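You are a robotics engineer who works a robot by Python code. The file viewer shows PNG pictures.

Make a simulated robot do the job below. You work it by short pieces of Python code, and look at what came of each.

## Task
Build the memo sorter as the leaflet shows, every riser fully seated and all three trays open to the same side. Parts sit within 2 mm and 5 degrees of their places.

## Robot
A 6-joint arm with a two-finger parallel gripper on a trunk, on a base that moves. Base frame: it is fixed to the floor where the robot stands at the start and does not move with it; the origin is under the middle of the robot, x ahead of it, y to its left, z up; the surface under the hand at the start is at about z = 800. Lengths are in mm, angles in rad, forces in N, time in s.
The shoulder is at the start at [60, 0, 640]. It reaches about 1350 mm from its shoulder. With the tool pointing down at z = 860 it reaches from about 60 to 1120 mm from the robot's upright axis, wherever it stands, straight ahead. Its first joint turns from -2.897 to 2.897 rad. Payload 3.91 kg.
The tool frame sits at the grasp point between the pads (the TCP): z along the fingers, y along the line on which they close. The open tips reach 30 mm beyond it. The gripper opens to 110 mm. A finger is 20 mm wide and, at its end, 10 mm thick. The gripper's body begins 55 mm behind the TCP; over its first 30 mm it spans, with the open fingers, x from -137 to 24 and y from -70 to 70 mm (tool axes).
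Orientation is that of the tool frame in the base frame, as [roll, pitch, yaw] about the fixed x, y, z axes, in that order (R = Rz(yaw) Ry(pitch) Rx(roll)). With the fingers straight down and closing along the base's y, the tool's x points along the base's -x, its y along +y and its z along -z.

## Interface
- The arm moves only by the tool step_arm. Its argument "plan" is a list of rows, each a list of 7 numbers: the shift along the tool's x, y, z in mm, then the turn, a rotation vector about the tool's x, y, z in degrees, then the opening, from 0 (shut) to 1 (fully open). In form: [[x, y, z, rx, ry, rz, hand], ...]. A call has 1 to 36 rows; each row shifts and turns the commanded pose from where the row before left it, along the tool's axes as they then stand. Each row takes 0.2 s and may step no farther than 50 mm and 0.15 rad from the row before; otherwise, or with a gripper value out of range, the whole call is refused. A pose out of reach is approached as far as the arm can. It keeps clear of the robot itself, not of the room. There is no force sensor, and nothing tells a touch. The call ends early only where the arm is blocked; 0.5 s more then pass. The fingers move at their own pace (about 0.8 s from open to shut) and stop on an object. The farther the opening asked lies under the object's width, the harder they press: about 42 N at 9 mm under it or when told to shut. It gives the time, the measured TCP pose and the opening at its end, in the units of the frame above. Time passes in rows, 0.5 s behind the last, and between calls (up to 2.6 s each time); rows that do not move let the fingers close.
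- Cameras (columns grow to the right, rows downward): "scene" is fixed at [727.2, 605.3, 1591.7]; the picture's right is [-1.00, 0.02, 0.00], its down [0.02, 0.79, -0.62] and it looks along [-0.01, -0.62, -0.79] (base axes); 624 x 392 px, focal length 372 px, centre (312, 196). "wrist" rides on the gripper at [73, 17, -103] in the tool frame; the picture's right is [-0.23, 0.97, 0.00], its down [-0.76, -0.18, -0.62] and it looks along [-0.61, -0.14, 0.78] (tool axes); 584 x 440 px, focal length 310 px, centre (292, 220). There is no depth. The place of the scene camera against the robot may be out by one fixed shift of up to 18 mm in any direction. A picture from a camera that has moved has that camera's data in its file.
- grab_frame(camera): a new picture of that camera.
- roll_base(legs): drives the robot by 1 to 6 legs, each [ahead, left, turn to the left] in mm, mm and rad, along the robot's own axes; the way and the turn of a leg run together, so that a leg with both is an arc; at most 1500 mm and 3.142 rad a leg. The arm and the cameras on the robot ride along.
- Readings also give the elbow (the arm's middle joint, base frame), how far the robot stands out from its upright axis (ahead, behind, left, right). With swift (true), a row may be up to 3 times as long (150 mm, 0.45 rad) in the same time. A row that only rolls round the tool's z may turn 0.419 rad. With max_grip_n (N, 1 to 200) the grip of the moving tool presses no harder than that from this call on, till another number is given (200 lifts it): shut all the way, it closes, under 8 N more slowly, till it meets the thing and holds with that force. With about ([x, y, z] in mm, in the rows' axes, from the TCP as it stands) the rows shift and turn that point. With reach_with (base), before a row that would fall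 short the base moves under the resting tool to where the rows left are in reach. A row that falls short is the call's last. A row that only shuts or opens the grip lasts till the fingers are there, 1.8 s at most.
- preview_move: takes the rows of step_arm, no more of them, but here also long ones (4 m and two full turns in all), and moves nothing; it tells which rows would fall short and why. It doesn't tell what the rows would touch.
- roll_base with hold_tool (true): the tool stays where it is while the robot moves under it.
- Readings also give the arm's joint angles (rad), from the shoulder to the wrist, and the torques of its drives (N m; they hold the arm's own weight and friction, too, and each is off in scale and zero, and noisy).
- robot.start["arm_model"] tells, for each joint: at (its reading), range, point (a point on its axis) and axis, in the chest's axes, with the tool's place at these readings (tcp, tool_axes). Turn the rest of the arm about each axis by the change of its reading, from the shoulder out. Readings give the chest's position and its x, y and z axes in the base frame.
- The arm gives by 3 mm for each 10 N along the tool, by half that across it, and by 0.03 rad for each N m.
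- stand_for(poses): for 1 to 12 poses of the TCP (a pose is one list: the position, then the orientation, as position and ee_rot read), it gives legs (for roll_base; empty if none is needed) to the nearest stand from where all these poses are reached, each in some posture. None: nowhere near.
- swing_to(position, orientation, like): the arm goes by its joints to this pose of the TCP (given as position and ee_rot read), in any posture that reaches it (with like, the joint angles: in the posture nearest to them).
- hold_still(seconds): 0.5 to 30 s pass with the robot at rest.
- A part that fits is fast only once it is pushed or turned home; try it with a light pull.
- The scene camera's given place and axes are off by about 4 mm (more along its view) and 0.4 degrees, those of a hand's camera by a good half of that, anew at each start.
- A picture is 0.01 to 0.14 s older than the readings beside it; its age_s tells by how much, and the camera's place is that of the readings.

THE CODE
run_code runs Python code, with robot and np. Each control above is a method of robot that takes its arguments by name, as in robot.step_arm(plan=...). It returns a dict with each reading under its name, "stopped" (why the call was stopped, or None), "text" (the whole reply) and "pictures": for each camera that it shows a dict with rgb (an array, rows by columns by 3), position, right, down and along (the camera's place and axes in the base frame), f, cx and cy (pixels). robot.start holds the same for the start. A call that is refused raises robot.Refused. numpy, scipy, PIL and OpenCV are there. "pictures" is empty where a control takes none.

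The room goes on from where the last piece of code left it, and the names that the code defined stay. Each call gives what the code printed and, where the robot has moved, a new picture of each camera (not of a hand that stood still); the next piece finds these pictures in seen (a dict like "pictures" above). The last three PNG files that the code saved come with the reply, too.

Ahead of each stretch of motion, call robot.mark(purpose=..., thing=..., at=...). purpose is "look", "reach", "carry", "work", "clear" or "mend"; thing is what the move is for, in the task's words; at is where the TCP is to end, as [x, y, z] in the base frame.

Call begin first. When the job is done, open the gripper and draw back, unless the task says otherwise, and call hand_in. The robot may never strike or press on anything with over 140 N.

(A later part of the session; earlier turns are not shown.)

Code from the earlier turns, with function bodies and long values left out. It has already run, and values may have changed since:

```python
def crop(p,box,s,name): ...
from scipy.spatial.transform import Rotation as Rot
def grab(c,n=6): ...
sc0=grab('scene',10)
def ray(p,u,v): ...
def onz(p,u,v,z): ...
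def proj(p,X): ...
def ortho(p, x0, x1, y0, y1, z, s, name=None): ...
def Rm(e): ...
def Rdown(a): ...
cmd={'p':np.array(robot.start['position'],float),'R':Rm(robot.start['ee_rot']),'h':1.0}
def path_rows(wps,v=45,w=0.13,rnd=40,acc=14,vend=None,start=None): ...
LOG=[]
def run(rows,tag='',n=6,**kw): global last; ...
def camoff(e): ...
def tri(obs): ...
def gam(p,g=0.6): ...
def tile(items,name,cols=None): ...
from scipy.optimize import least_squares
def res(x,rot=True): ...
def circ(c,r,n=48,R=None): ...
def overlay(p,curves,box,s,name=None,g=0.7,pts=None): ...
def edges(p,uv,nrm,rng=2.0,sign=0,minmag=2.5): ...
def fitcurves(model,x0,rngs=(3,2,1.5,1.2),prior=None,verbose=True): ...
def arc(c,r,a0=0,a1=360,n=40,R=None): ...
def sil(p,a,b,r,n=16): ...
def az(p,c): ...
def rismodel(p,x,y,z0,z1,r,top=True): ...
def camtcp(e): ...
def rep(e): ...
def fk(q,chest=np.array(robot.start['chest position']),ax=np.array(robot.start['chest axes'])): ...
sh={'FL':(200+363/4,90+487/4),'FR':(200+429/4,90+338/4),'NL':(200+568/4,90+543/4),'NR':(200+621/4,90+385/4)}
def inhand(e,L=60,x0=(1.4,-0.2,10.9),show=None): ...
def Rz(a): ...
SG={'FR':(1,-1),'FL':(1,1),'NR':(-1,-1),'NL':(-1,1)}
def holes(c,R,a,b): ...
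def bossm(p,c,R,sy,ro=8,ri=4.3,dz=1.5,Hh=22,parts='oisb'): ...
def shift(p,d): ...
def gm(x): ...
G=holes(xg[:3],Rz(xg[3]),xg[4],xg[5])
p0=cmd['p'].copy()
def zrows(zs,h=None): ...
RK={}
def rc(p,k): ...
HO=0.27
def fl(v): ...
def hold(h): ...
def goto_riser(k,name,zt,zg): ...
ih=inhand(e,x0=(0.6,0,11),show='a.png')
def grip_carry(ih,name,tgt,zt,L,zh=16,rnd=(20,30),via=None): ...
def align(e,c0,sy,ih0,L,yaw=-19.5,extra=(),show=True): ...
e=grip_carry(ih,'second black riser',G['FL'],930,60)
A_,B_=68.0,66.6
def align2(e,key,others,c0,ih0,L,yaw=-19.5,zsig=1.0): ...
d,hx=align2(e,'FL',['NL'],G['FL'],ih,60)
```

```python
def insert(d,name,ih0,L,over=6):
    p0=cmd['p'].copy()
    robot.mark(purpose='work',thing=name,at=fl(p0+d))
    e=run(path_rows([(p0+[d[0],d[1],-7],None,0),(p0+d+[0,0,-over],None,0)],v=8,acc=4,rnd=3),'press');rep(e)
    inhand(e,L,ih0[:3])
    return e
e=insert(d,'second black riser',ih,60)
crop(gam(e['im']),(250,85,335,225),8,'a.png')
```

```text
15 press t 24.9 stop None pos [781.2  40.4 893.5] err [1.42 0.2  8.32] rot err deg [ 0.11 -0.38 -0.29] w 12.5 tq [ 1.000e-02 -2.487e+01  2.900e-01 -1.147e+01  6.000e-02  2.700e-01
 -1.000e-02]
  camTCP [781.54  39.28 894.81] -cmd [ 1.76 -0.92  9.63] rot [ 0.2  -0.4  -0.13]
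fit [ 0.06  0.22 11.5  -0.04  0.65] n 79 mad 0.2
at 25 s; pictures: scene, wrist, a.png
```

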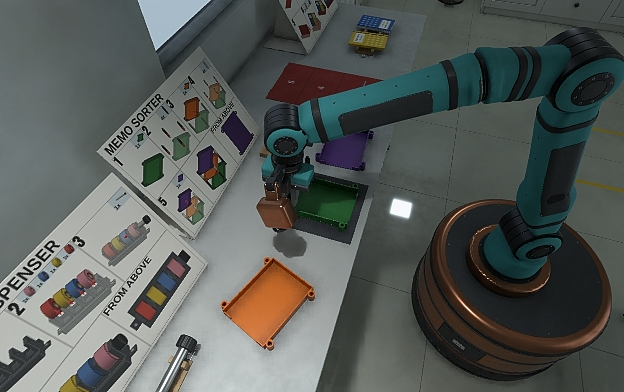

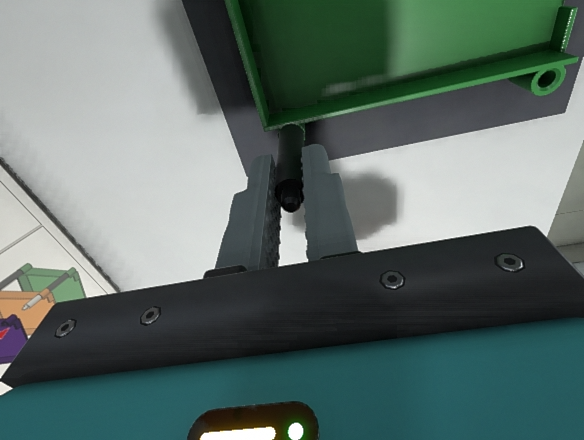

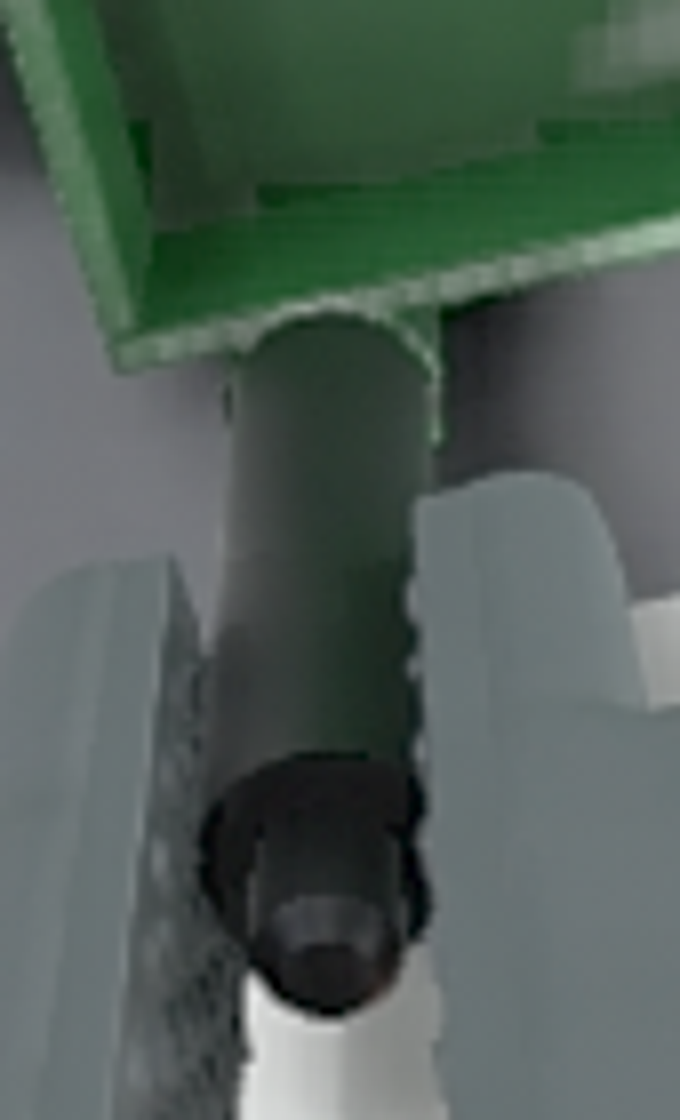

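```python
def release(name,up=3):
    robot.mark(purpose='clear',thing=name,at=fl(cmd['p']+[0,0,60]))
    return run([[0,0,-up,0,0,0,HO],[0,0,0,0,0,0,HO]],'release',n=0)
release('second black riser')
e=goto_riser('Fb2','third black riser',955,882.5)
ih=inhand(e,x0=(0.3,0,11.3),show='a.png')
```

```text
16 release t 25.6 stop None pos [780.9  40.5 887.3] err [ 1.12  0.3  -0.88] rot err deg [ 0.15 -0.27 -0.29] w 29.8 tq [  0.05 -36.28   0.45 -21.36   0.26   0.1   -0.08]
17 at Fb2 t 29.1 stop None pos [ 838.9 -230.7  883.8] err [0.3  0.19 1.3 ] rot err deg [ 0.1  -0.07 -0.18] w 29.8 tq [-8.000e-02 -4.493e+01  3.200e-01 -2.105e+01  1.700e-01  1.100e-01
 -3.000e-02]
  camTCP [ 837.68 -230.75  884.75] -cmd [-0.93  0.14  2.25] rot [ 0.12 -0.17  0.02]
fit [-0.25 -0.52 11.24 -0.27 -0.35] n 95 mad 0.18
at 29 s; pictures: scene, wrist, a.png
```

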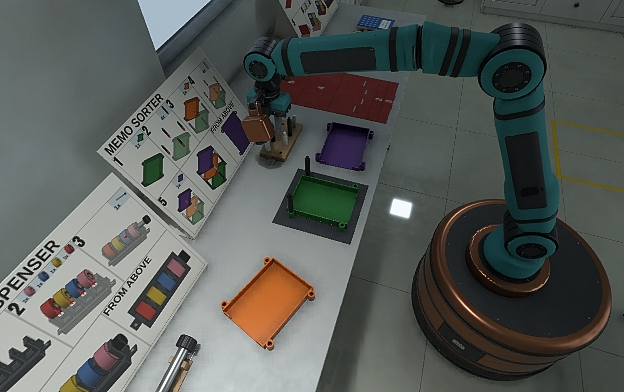

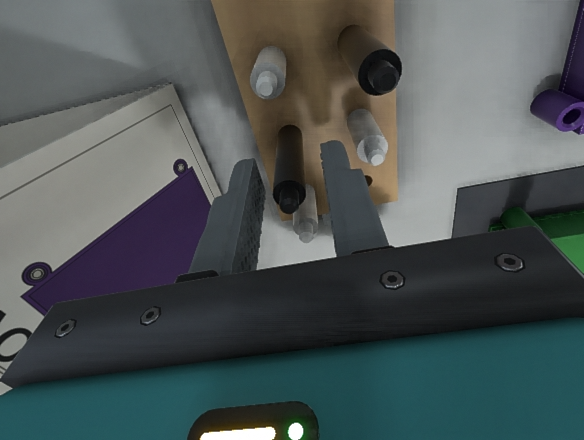

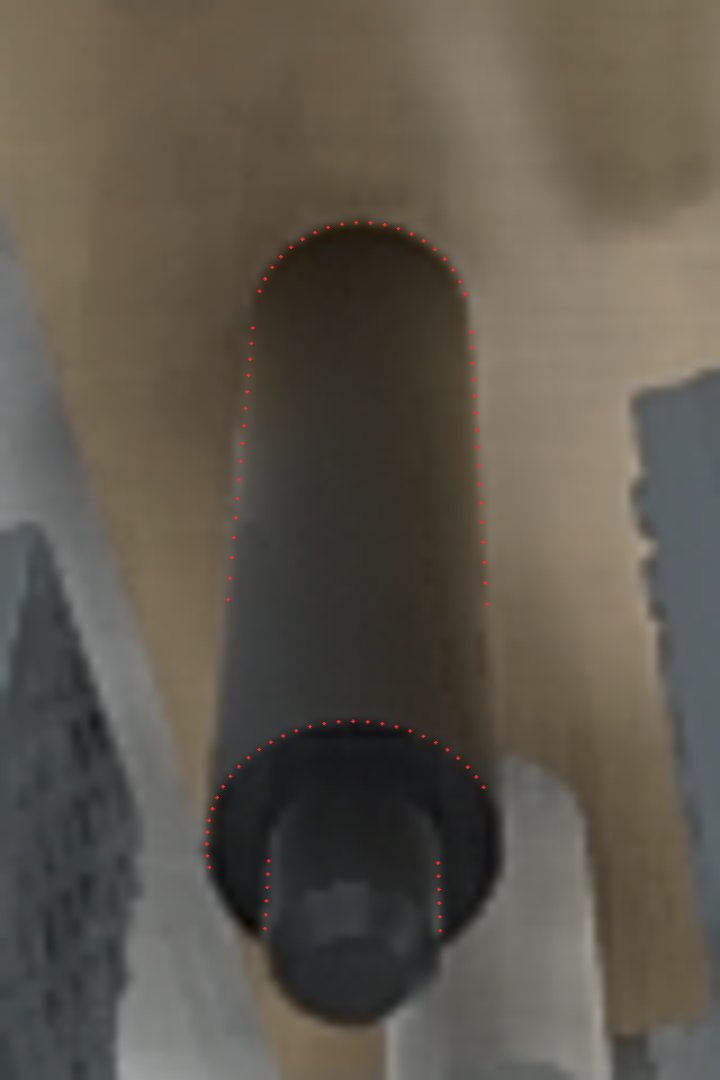

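```python
G['NL']=np.array([653.2,86.5,822.3]);G['NR']=np.array([608.5,-38.3,822.3])
e=grip_carry(ih,'third black riser',G['NL']-[0.5,0.5,0],992,60,rnd=(40,55))
d,hx=align2(e,'NL',[],G['NL'],ih,60)
crop(gam(e['im']),(0,0,584,260),2.6,'b.png')
```

```text
18 grip t 29.8 stop None pos [ 838.9 -230.2  883.6] err [-0.47  0.96  1.1 ] rot err deg [ 0.12 -0.01 -0.18] w 12.8 tq [-2.100e-01 -4.332e+01  1.900e-01 -2.092e+01  2.300e-01  9.000e-02
 -4.000e-02]
19 hover t 33.8 stop None pos [654.4  86.7 921.5] err [1.59 1.   0.96] rot err deg [ 0.12 -0.01 -0.18] w 12.8 tq [  0.38 -24.94   0.57 -21.55   0.16   0.03  -0.1 ]
  camTCP [655.56  85.83 924.27] -cmd [2.76 0.13 3.73] rot [ 0.05 -0.02 -0.12]
fit [ 0.17  0.17 11.27  0.13  0.2 ] n 81 mad 0.08
fit [653.8   84.59 822.21 -19.5 ] n 40 mad 0.43
hole [653.8   84.59 822.21 -19.5 ] riser end [655.36  85.84 853.  ] delta [ -1.56  -1.25 -30.79]
at 34 s; pictures: scene, wrist, a.png, b.png
```

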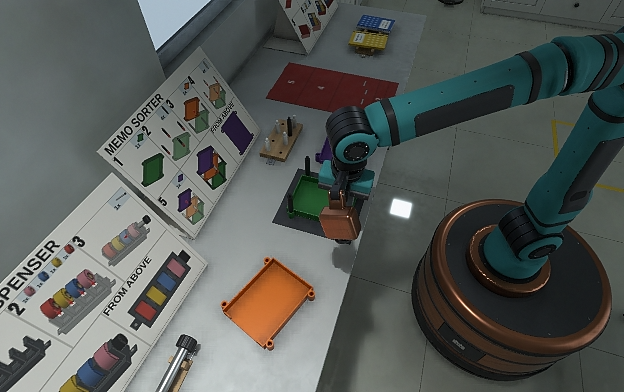

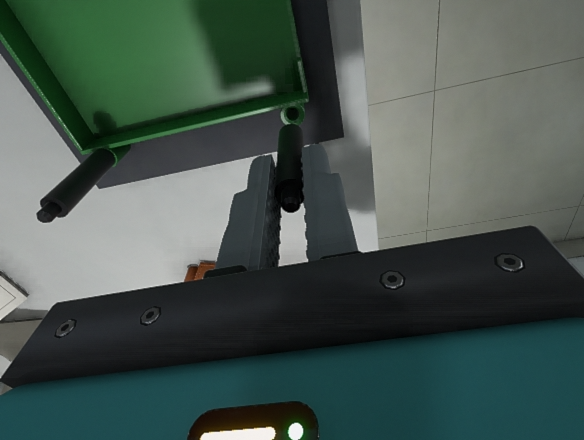

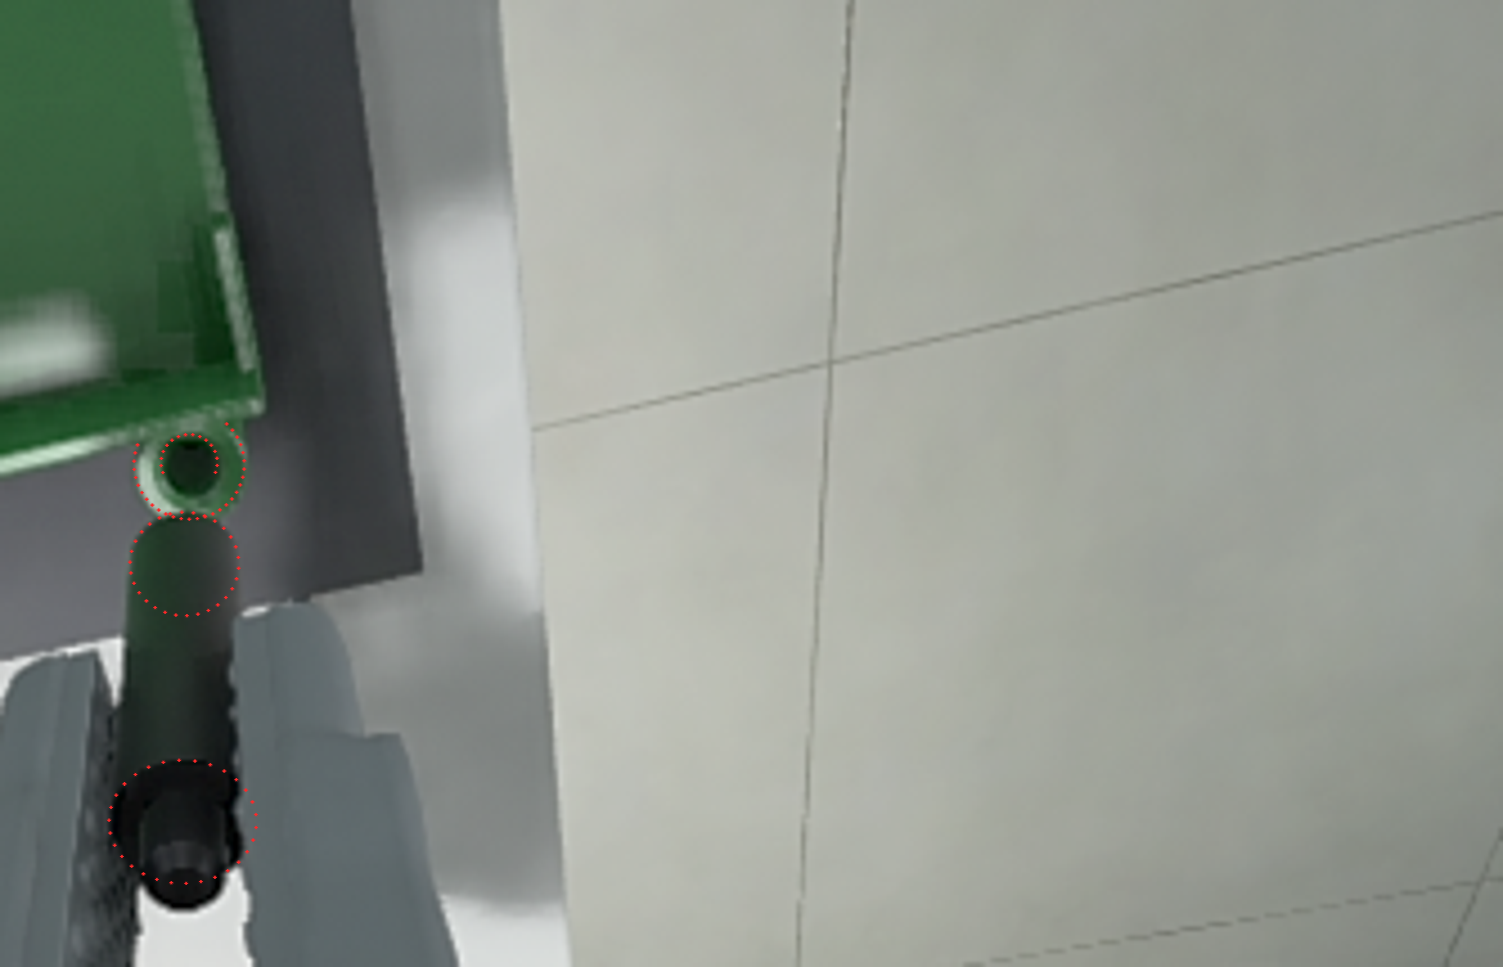

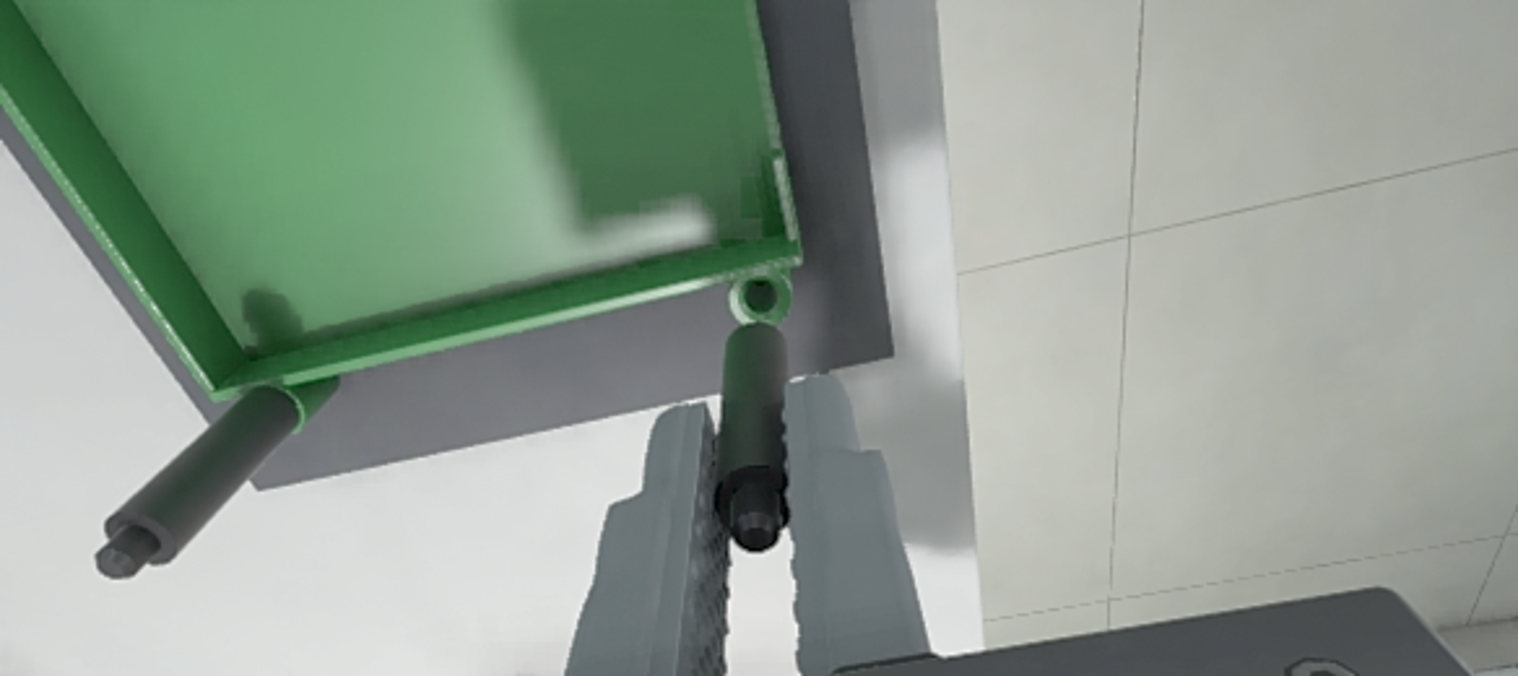

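```python
d=np.array([-1.7,-1.7,-29.3])
e=insert(d,'third black riser',ih,60)
crop(gam(e['im']),(250,85,335,225),8,'a.png')
```

```text
20 press t 35.3 stop None pos [653.6  85.4 892.3] err [2.49 1.4  7.06] rot err deg [ 0.2  -0.47 -0.12] w 12.8 tq [  1.18 -16.7    0.59 -10.93  -0.07   0.8   -0.05]
  camTCP [651.17  83.94 893.43] -cmd [ 0.06 -0.06  8.19] rot [ 0.14 -0.53 -0.05]
fit [ 0.16  0.17 11.19  0.09  0.22] n 83 mad 0.14
at 35 s; pictures: scene, wrist, a.png
```

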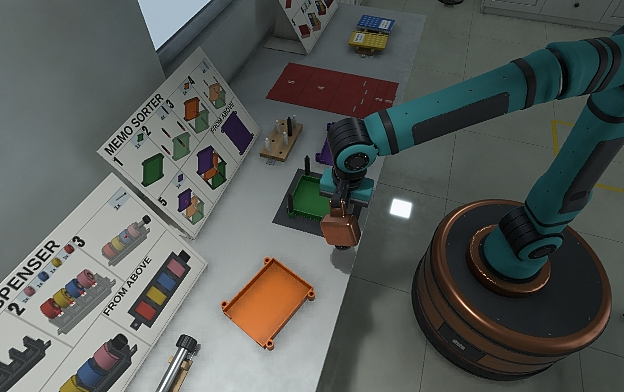

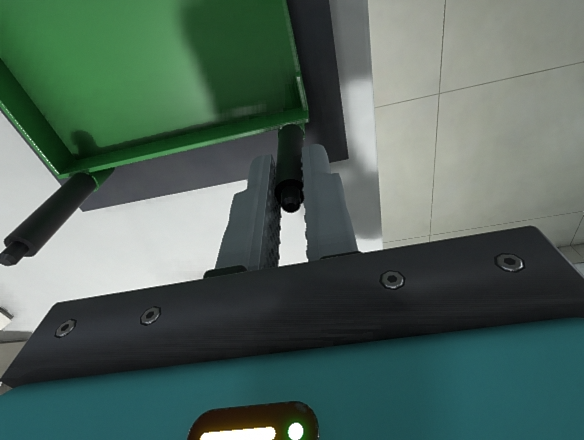

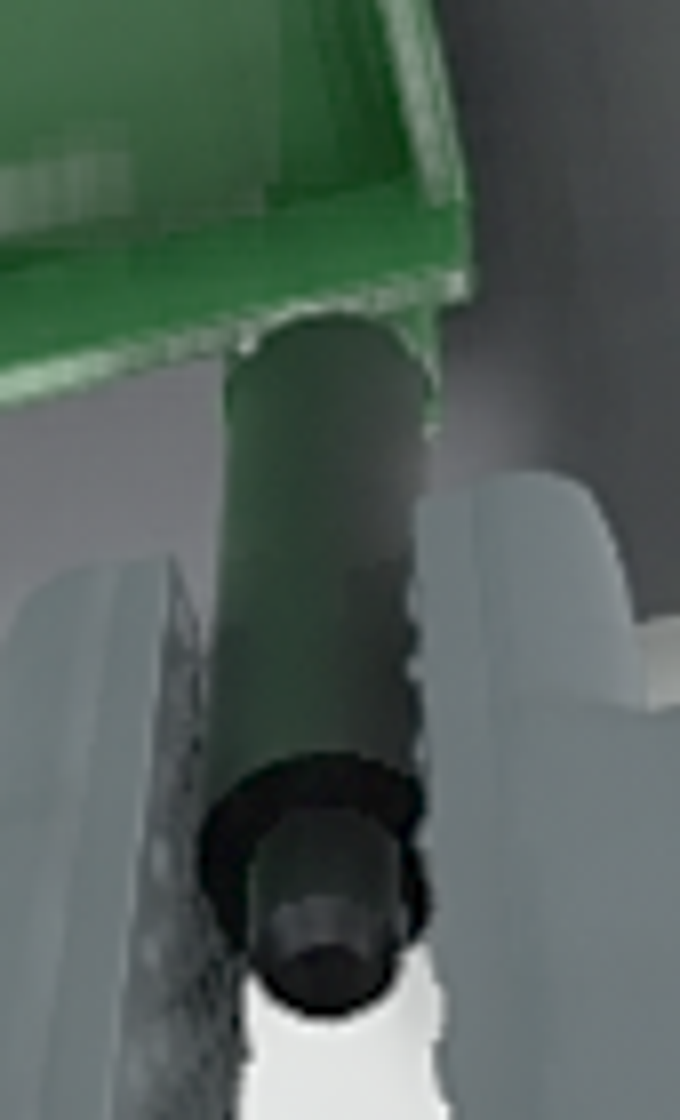

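```python
release('third black riser')
e=goto_riser('Nb3','fourth black riser',955,882.5)
ih=inhand(e,x0=(0.3,0,11.3),show='a.png')
```

```text
21 release t 36.0 stop None pos [652.4  84.6 889. ] err [1.29 0.6  0.76] rot err deg [ 0.08  0.07 -0.18] w 30.0 tq [ -0.15 -24.79   0.25 -21.12   0.18   0.08  -0.03]
22 at Nb3 t 40.0 stop None pos [ 788.3 -254.9  882.9] err [0.75 0.34 0.4 ] rot err deg [ 0.19  0.03 -0.18] w 30.0 tq [ 0.000e+00 -4.160e+01  2.300e-01 -2.089e+01  1.400e-01  1.100e-01
 -4.000e-02]
  camTCP [ 789.96 -256.87  884.76] -cmd [ 2.41 -1.63  2.26] rot [ 0.33  0.14 -0.09]
fit [-0.4   1.35 11.3  -0.27  1.18] n 94 mad 0.2
at 40 s; pictures: scene, wrist, a.png
```

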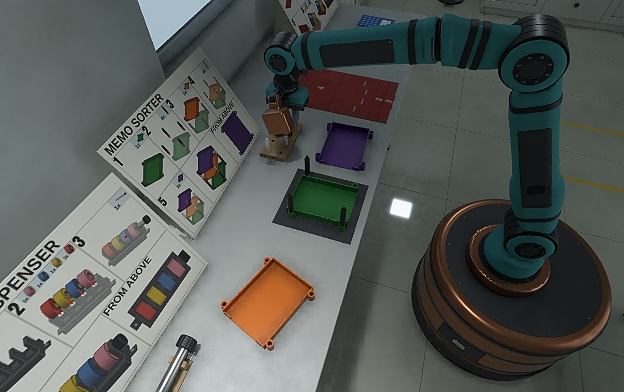

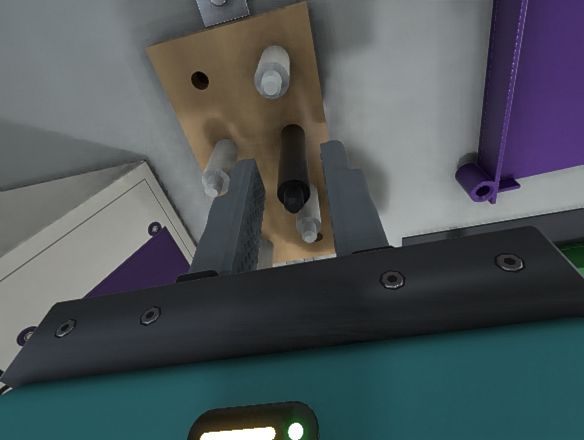

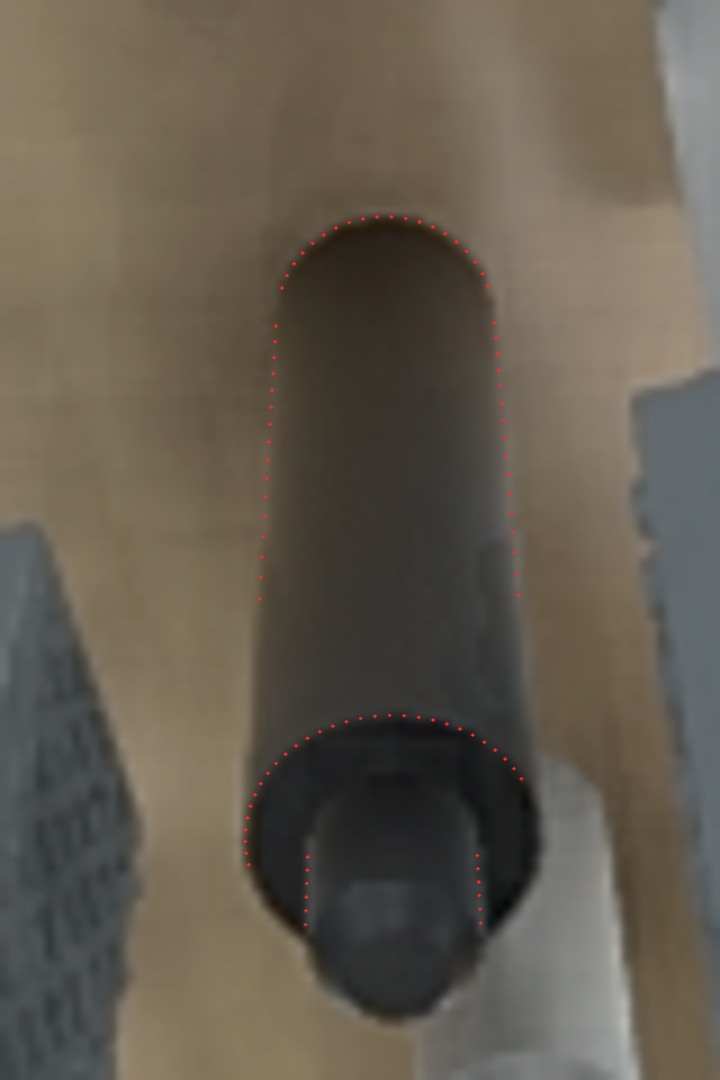

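```python
e=grip_carry(ih,'fourth black riser',G['NR']-[0.5,0.5,0],933,60,rnd=(20,20))
d,hx=align2(e,'NR',[],G['NR'],ih,60)
crop(gam(e['im']),(0,0,584,290),2.6,'b.png')
```

```text
23 grip t 40.8 stop None pos [ 786.3 -255.4  883.3] err [-0.26 -0.5   0.8 ] rot err deg [ 0.19  0.03 -0.18] w 13.0 tq [  0.56 -40.91   0.3  -19.81   0.24   0.6   -0.09]
24 hover t 44.0 stop None pos [610.  -39.1 921.1] err [1.94 0.14 0.5 ] rot err deg [ 0.01  0.03 -0.18] w 13.0 tq [  0.34 -20.63   0.37 -20.97   0.27  -0.06  -0.07]
  camTCP [608.47 -37.71 922.47] -cmd [0.41 1.54 1.87] rot [-0.04  0.12 -0.08]
fit [ 1.000e-02  2.900e-01  1.094e+01 -1.000e-02  3.100e-01] n 84 mad 0.17
fit [607.97 -40.76 822.1  -19.5 ] n 65 mad 0.15
hole [607.97 -40.76 822.1  -19.5 ] riser end [608.02 -37.64 851.52] delta [ -0.05  -3.12 -29.43]
at 44 s; pictures: scene, wrist, a.png, b.png
```

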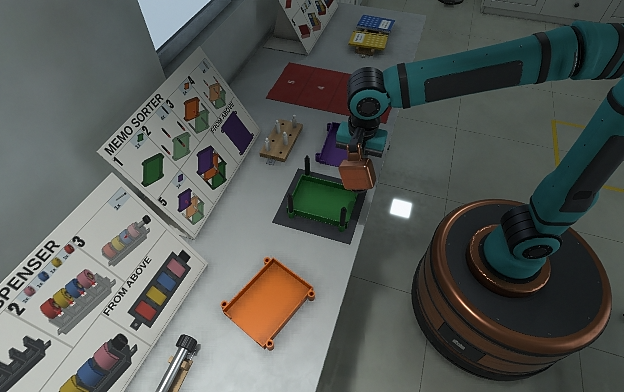

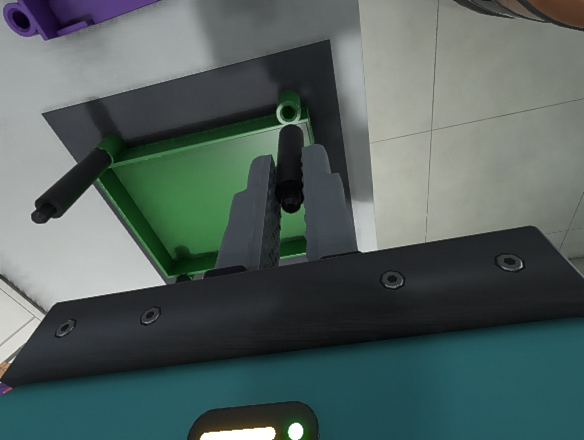

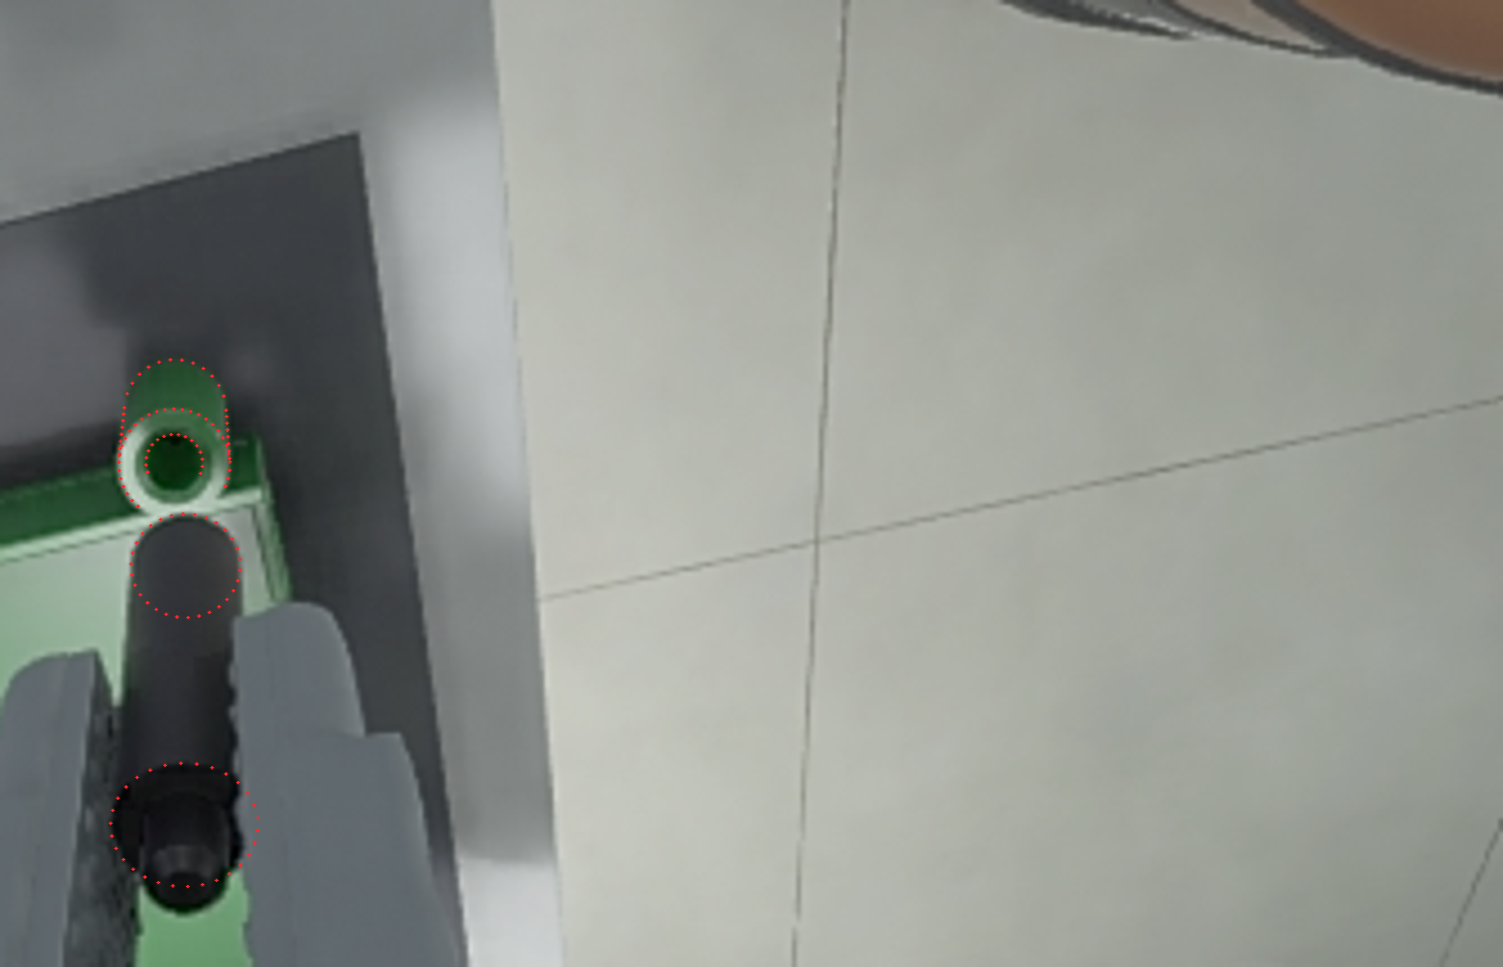

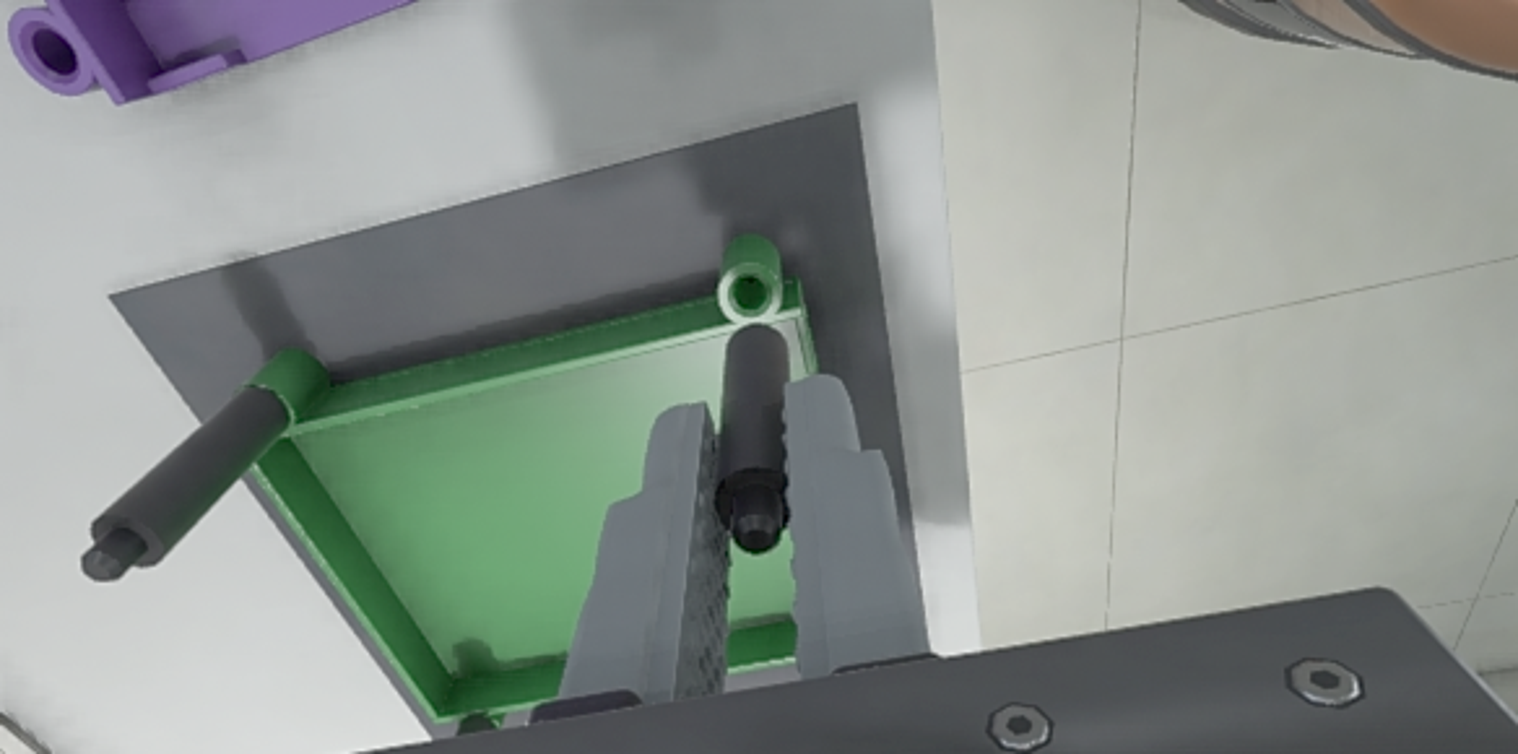

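```python
e=insert(np.array([-0.1,-3.1,-29.2]),'fourth black riser',ih,60)
crop(gam(e['im']),(250,85,335,225),6,'a.png')
crop(gam(e['sc']),(210,245,325,360),10,'b.png')
```

```text
25 press t 45.5 stop None pos [609.  -40.3 892.5] err [1.04 2.04 7.1 ] rot err deg [ 0.04 -0.23 -0.29] w 13.0 tq [ 3.000e-01 -1.146e+01  6.800e-01 -1.125e+01  2.600e-01 -1.000e-02
 -8.000e-02]
  camTCP [607.38 -41.83 894.12] -cmd [-0.58  0.52  8.72] rot [ 0.03  0.02 -0.02]
fit [ 0.28  0.38 10.41  0.45  0.17] n 82 mad 0.29
at 45 s; pictures: scene, wrist, a.png, b.png
```

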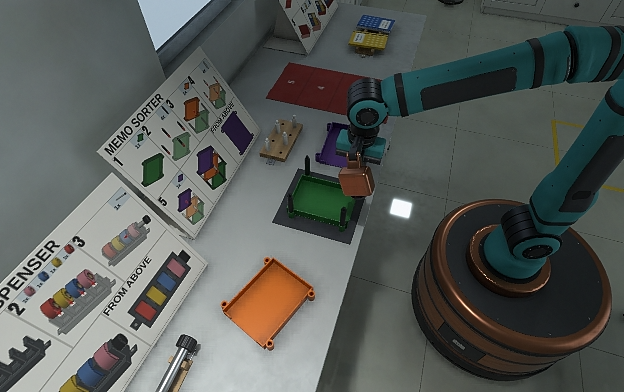

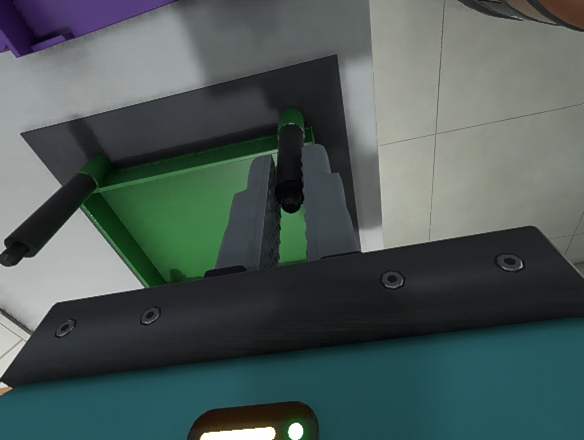

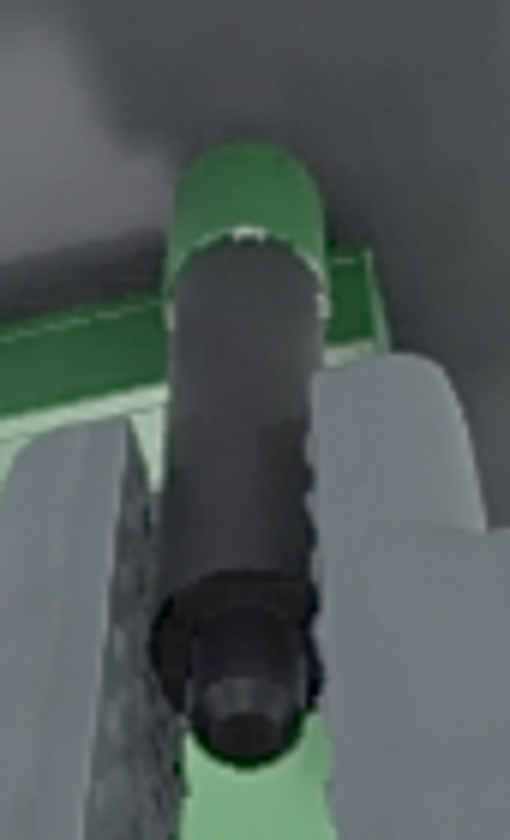

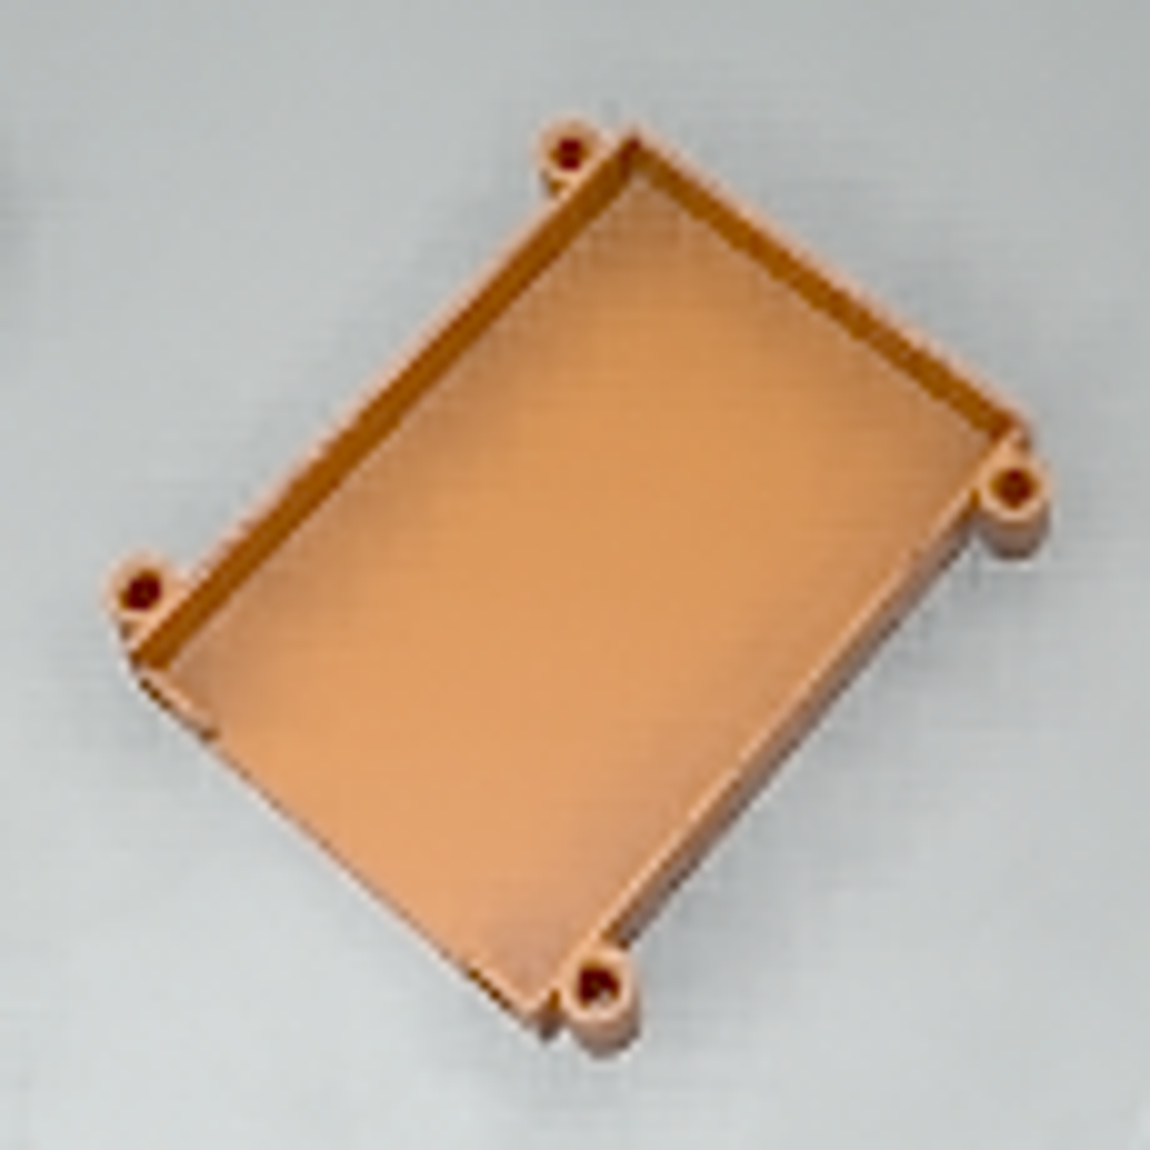

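```python
w14=LOG[14]['im']
R=Rz(-19.43);c=np.array([781.45,40.76,823.21])-R@[A_,B_,0]
def loc(p,u,v,z,c,R): return (R.T@(onz(p,u,v,c[2]+z)-c)).round(1)
for n,(u,v) in dict(bo=(267.8,108.2),fo=(542.4,43.6),fi=(543.8,38.4),bi=(270.7,103.5)).items(): print(n,loc(w14,u,v,0,c,R))
tile([(gam(w14),(225,20,345,130),6),(gam(w14),(464,0,584,110),6),(gam(LOG[24]['im']),(85,125,205,290),4),(gam(LOG[19]['im']),(20,90,140,200),6)],'a.png',2)
so={'a':(267.0,260.3),'b':(311.3,293.7),'c':(224.3,304.1),'d':(269.7,343.5)}
so={k:onz(sc0,*v,822.5)+[10.6,-10.3,0] for k,v in so.items()};print(so)
oc=np.mean(list(so.values()),0);ox=(so['a']+so['b']-so['c']-so['d'])/2;oy=(so['b']+so['d']-so['a']-so['c'])/2
print(oc,np.linalg.norm(ox),np.linalg.norm(oy),np.degrees(np.arctan2(ox[1],ox[0])),np.degrees(np.arctan2(oy[1],oy[0])))
```

```text
bo [82.3 60.6  0. ]
fo [-79.6  61.1   0. ]
fi [-79.7  58.4   0. ]
bi [79.7 58.2  0. ]
{'a': array([833.62539679, 178.50351611, 822.5       ]), 'b': array([732.69339741, 261.97122737, 822.5       ]), 'c': array([919.2245737 , 281.71549219, 822.5       ]), 'd': array([818.01248424, 365.47905323, 822.5       ])}
[825.88896303 271.91732222 822.5       ] 134.11387828795088 131.17596111048707 -129.5843264049705 140.3994718597403
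at 45 s; pictures: a.png
```

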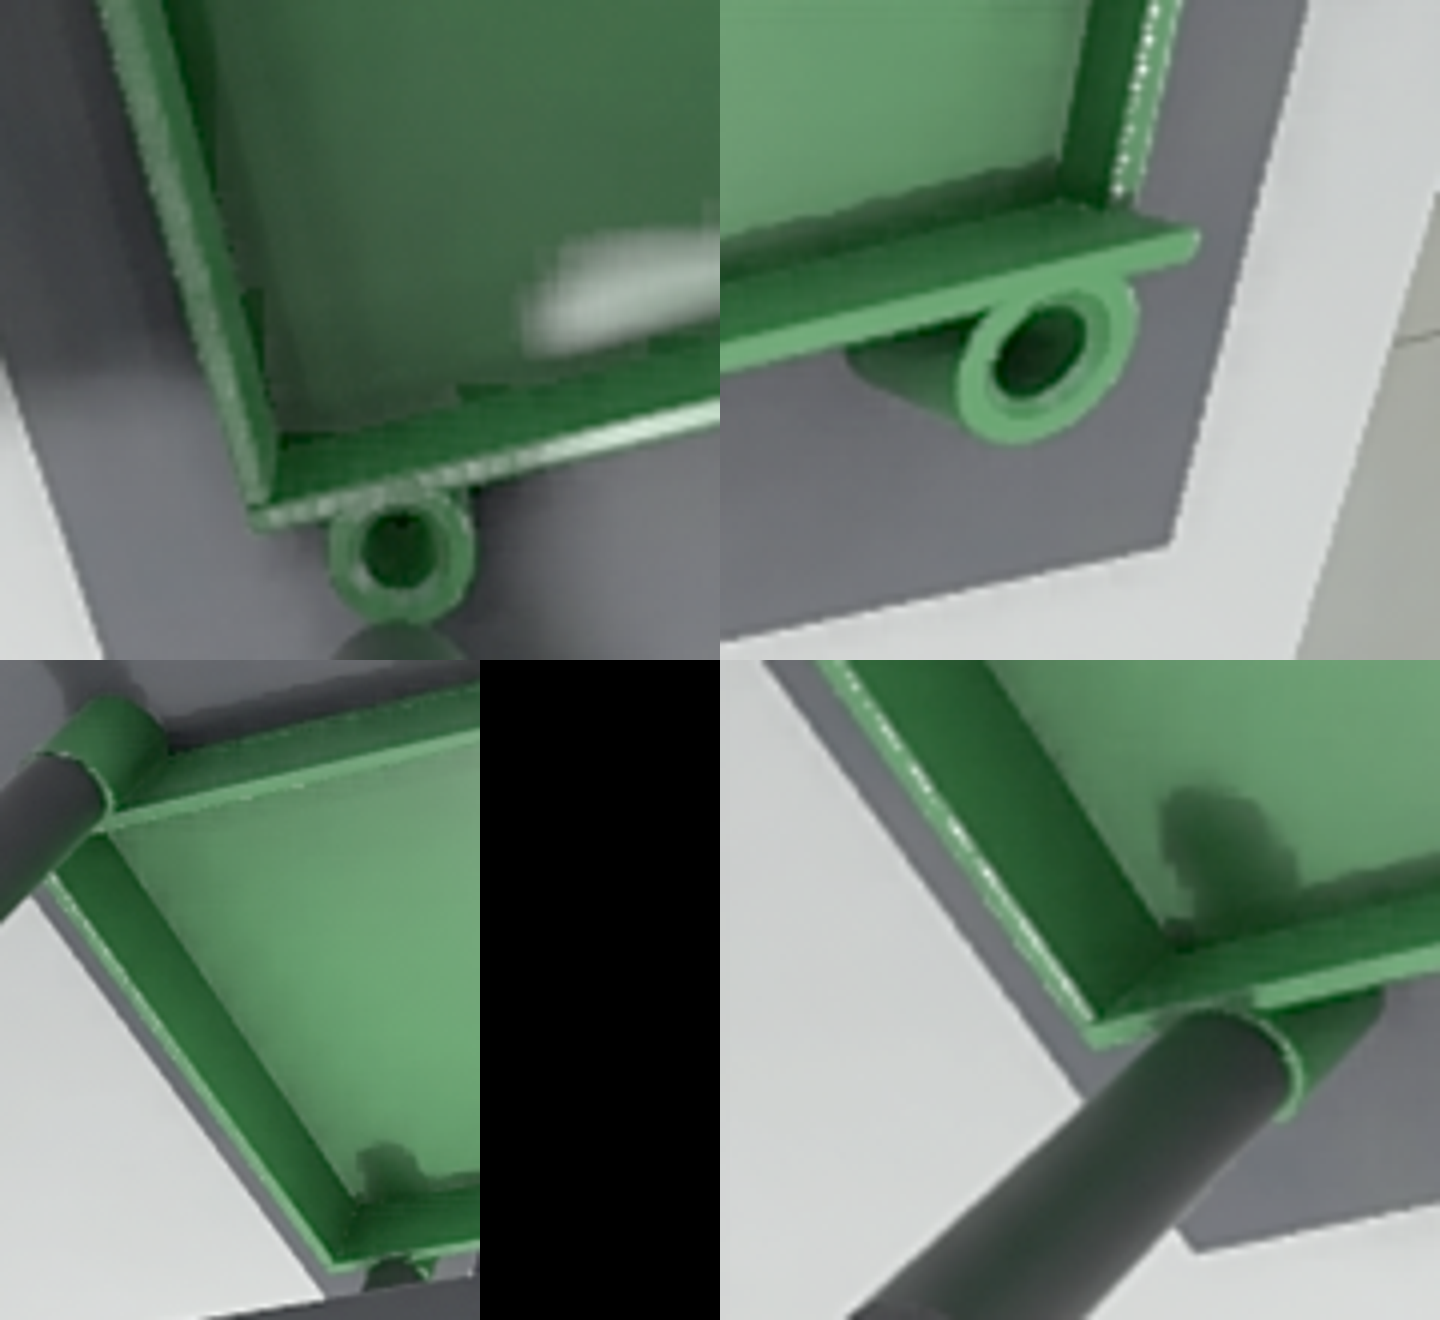

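```python
w19=LOG[19]['im']
for u,v in ((95.3,138),(83,150.3)):
    c=np.array([653.6,84.1,823.7])-R@[-A_,B_,0]; P=c+R@[79.8,58.5,0]; r=ray(w19,u,v);o=w19['position'];t=((P-o)[:2]@r[:2])/(r[:2]@r[:2]);print((R.T@(o+t*r-c)).round(1))
GC=np.array([694.6,0.9,822.5]);GY=-19.4
Gh=holes(GC,Rz(GY),A_,B_)
kn=[(Gh[k],sh[k]) for k in sh]
for k,(a,b) in dict(Np4=(620,287),Nb3=(545,312),Np2=(484,527),Nb1=(404,560),Fb4=(438,162),Fb2=(297,388),Fp1=(236,612)).items():
    kn.append((RK[k]+[0,0,70.5 if k[1]=='b' else 44.5],(250+a/14,95+b/14)))
opx={'FL':(267.0,260.3),'FR':(311.3,293.7),'NL':(224.3,304.1),'NR':(269.7,343.5)}
def scam(x):
    Q=Rot.from_rotvec(x[3:6]).as_matrix();return dict(sc0,position=sc0['position']+x[:3],right=Q@sc0['right'],down=Q@sc0['down'],along=Q@sc0['along'])
def res(x):
    p=scam(x);Ho=holes([x[6],x[7],822.3],Rz(x[8]),A_,B_)
    return np.concatenate([proj(p,X)-uv for X,uv in kn]+[(proj(p,Ho[k])-opx[k])*2 for k in opx]+[x[3:6]/0.007*0.3])
s=least_squares(res,[10,-10,0,0,0,0,826,272,-129.6]);print(s.x.round(3),s.fun.round(1))
SC=scam(s.x);OC=np.array([s.x[6],s.x[7],822.3]);OY=s.x[8]
GRIP=np.array([81.05,-34.0,0])
gp=OC+Rz(OY)@GRIP;print(gp, OY-90+360)
RO=Rdown(OY-90)
p0=cmd['p'].copy()
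rows=path_rows([((p0[0],p0[1],960),None,HO),((gp[0],gp[1],960),RO,HO),((gp[0],gp[1],900),RO,HO)],rnd=[25,40]);print(len(rows),robot.preview_move(plan=rows)['text'])
```

```text
[ 80.2  57.5 -18.4]
[79.9 58.3  0.5]
[ 8.24300e+00 -6.36000e+00  1.14330e+01  4.00000e-03 -3.00000e-03
 -1.00000e-03  8.27084e+02  2.74053e+02 -1.29667e+02] [ 0.1 -0.   0.2  0.2 -0.1 -0.3 -0.3  0.1 -0.2  0.1  0.1 -0.1  0.1  0.1
  0.2  0.  -0.  -0.4  0.   0.3 -0.1  0.1 -0.1 -0.2  0.1  0.   0.   0.1
 -0.1  0.1  0.2 -0.1 -0. ]
[749.17634587 233.36594287 822.3       ] 140.33320556964628
20 every row is in reach
at 45 s; pictures: scene, wrist
```

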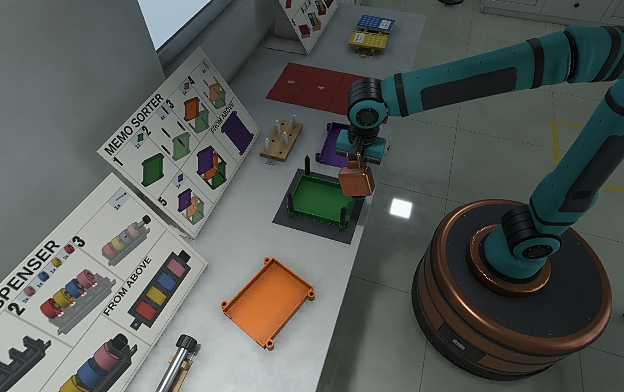

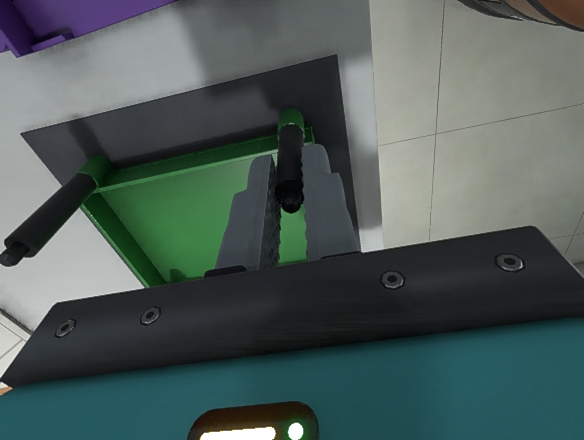

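```python
release('fourth black riser')
p0=cmd['p'].copy()
robot.mark(purpose='reach',thing='orange tray',at=fl([gp[0],gp[1],837.5]))
e=run(path_rows([((p0[0],p0[1],960),None,HO),((gp[0],gp[1],960),RO,0.22),((gp[0],gp[1],900),RO,0.22)],rnd=[25,40]),'above orange');rep(e)
def seg(c,R,a,b,n=12):
    a=np.array(a,float);b=np.array(b,float);t=np.linspace(0,1,n)[:,None]
    return c+(a+t*(b-a))@R.T,np.tile(R@(b-a)/np.linalg.norm(b-a),(n,1))
def wire(c,R):
    o=[circ(h,8,24,R) for h in holes(c,R,A_,B_).values()]
    for s in(1,-1): o+=[seg(c,R,(-79.7,61*s,0),(82.3,61*s,0),40)[0],seg(c,R,(-79.7,58.5*s,0),(82.3,58.5*s,0),40)[0]]
    o+=[seg(c,R,(82.3,-58,-1),(82.3,58,-1),30)[0],seg(c,R,(79.8,-58,-1),(79.8,58,-1),30)[0]]
    return o
overlay(e['im'],wire(OC,Rz(OY)),(184,0,584,280),3.8,'a.png');
```

```text
26 release t 46.1 stop None pos [608.4 -40.3 889. ] err [0.44 2.04 0.6 ] rot err deg [ 0.08 -0.12 -0.29] w 29.7 tq [  0.1  -20.84   0.56 -21.31   0.17   0.12  -0.06]
27 above orange t 51.4 stop None pos [749.5 233.6 901.6] err [0.32 0.23 1.6 ] rot err deg [ 0.01  0.07 -0.07] w 25.1 tq [ 3.600e-01 -3.728e+01  3.600e-01 -2.097e+01  3.000e-02 -2.000e-02
 -8.000e-02]
  camTCP [748.12 234.48 902.28] -cmd [-1.06  1.11  2.28] rot [0.02 0.13 0.08]
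at 51 s; pictures: scene, wrist, a.png
```

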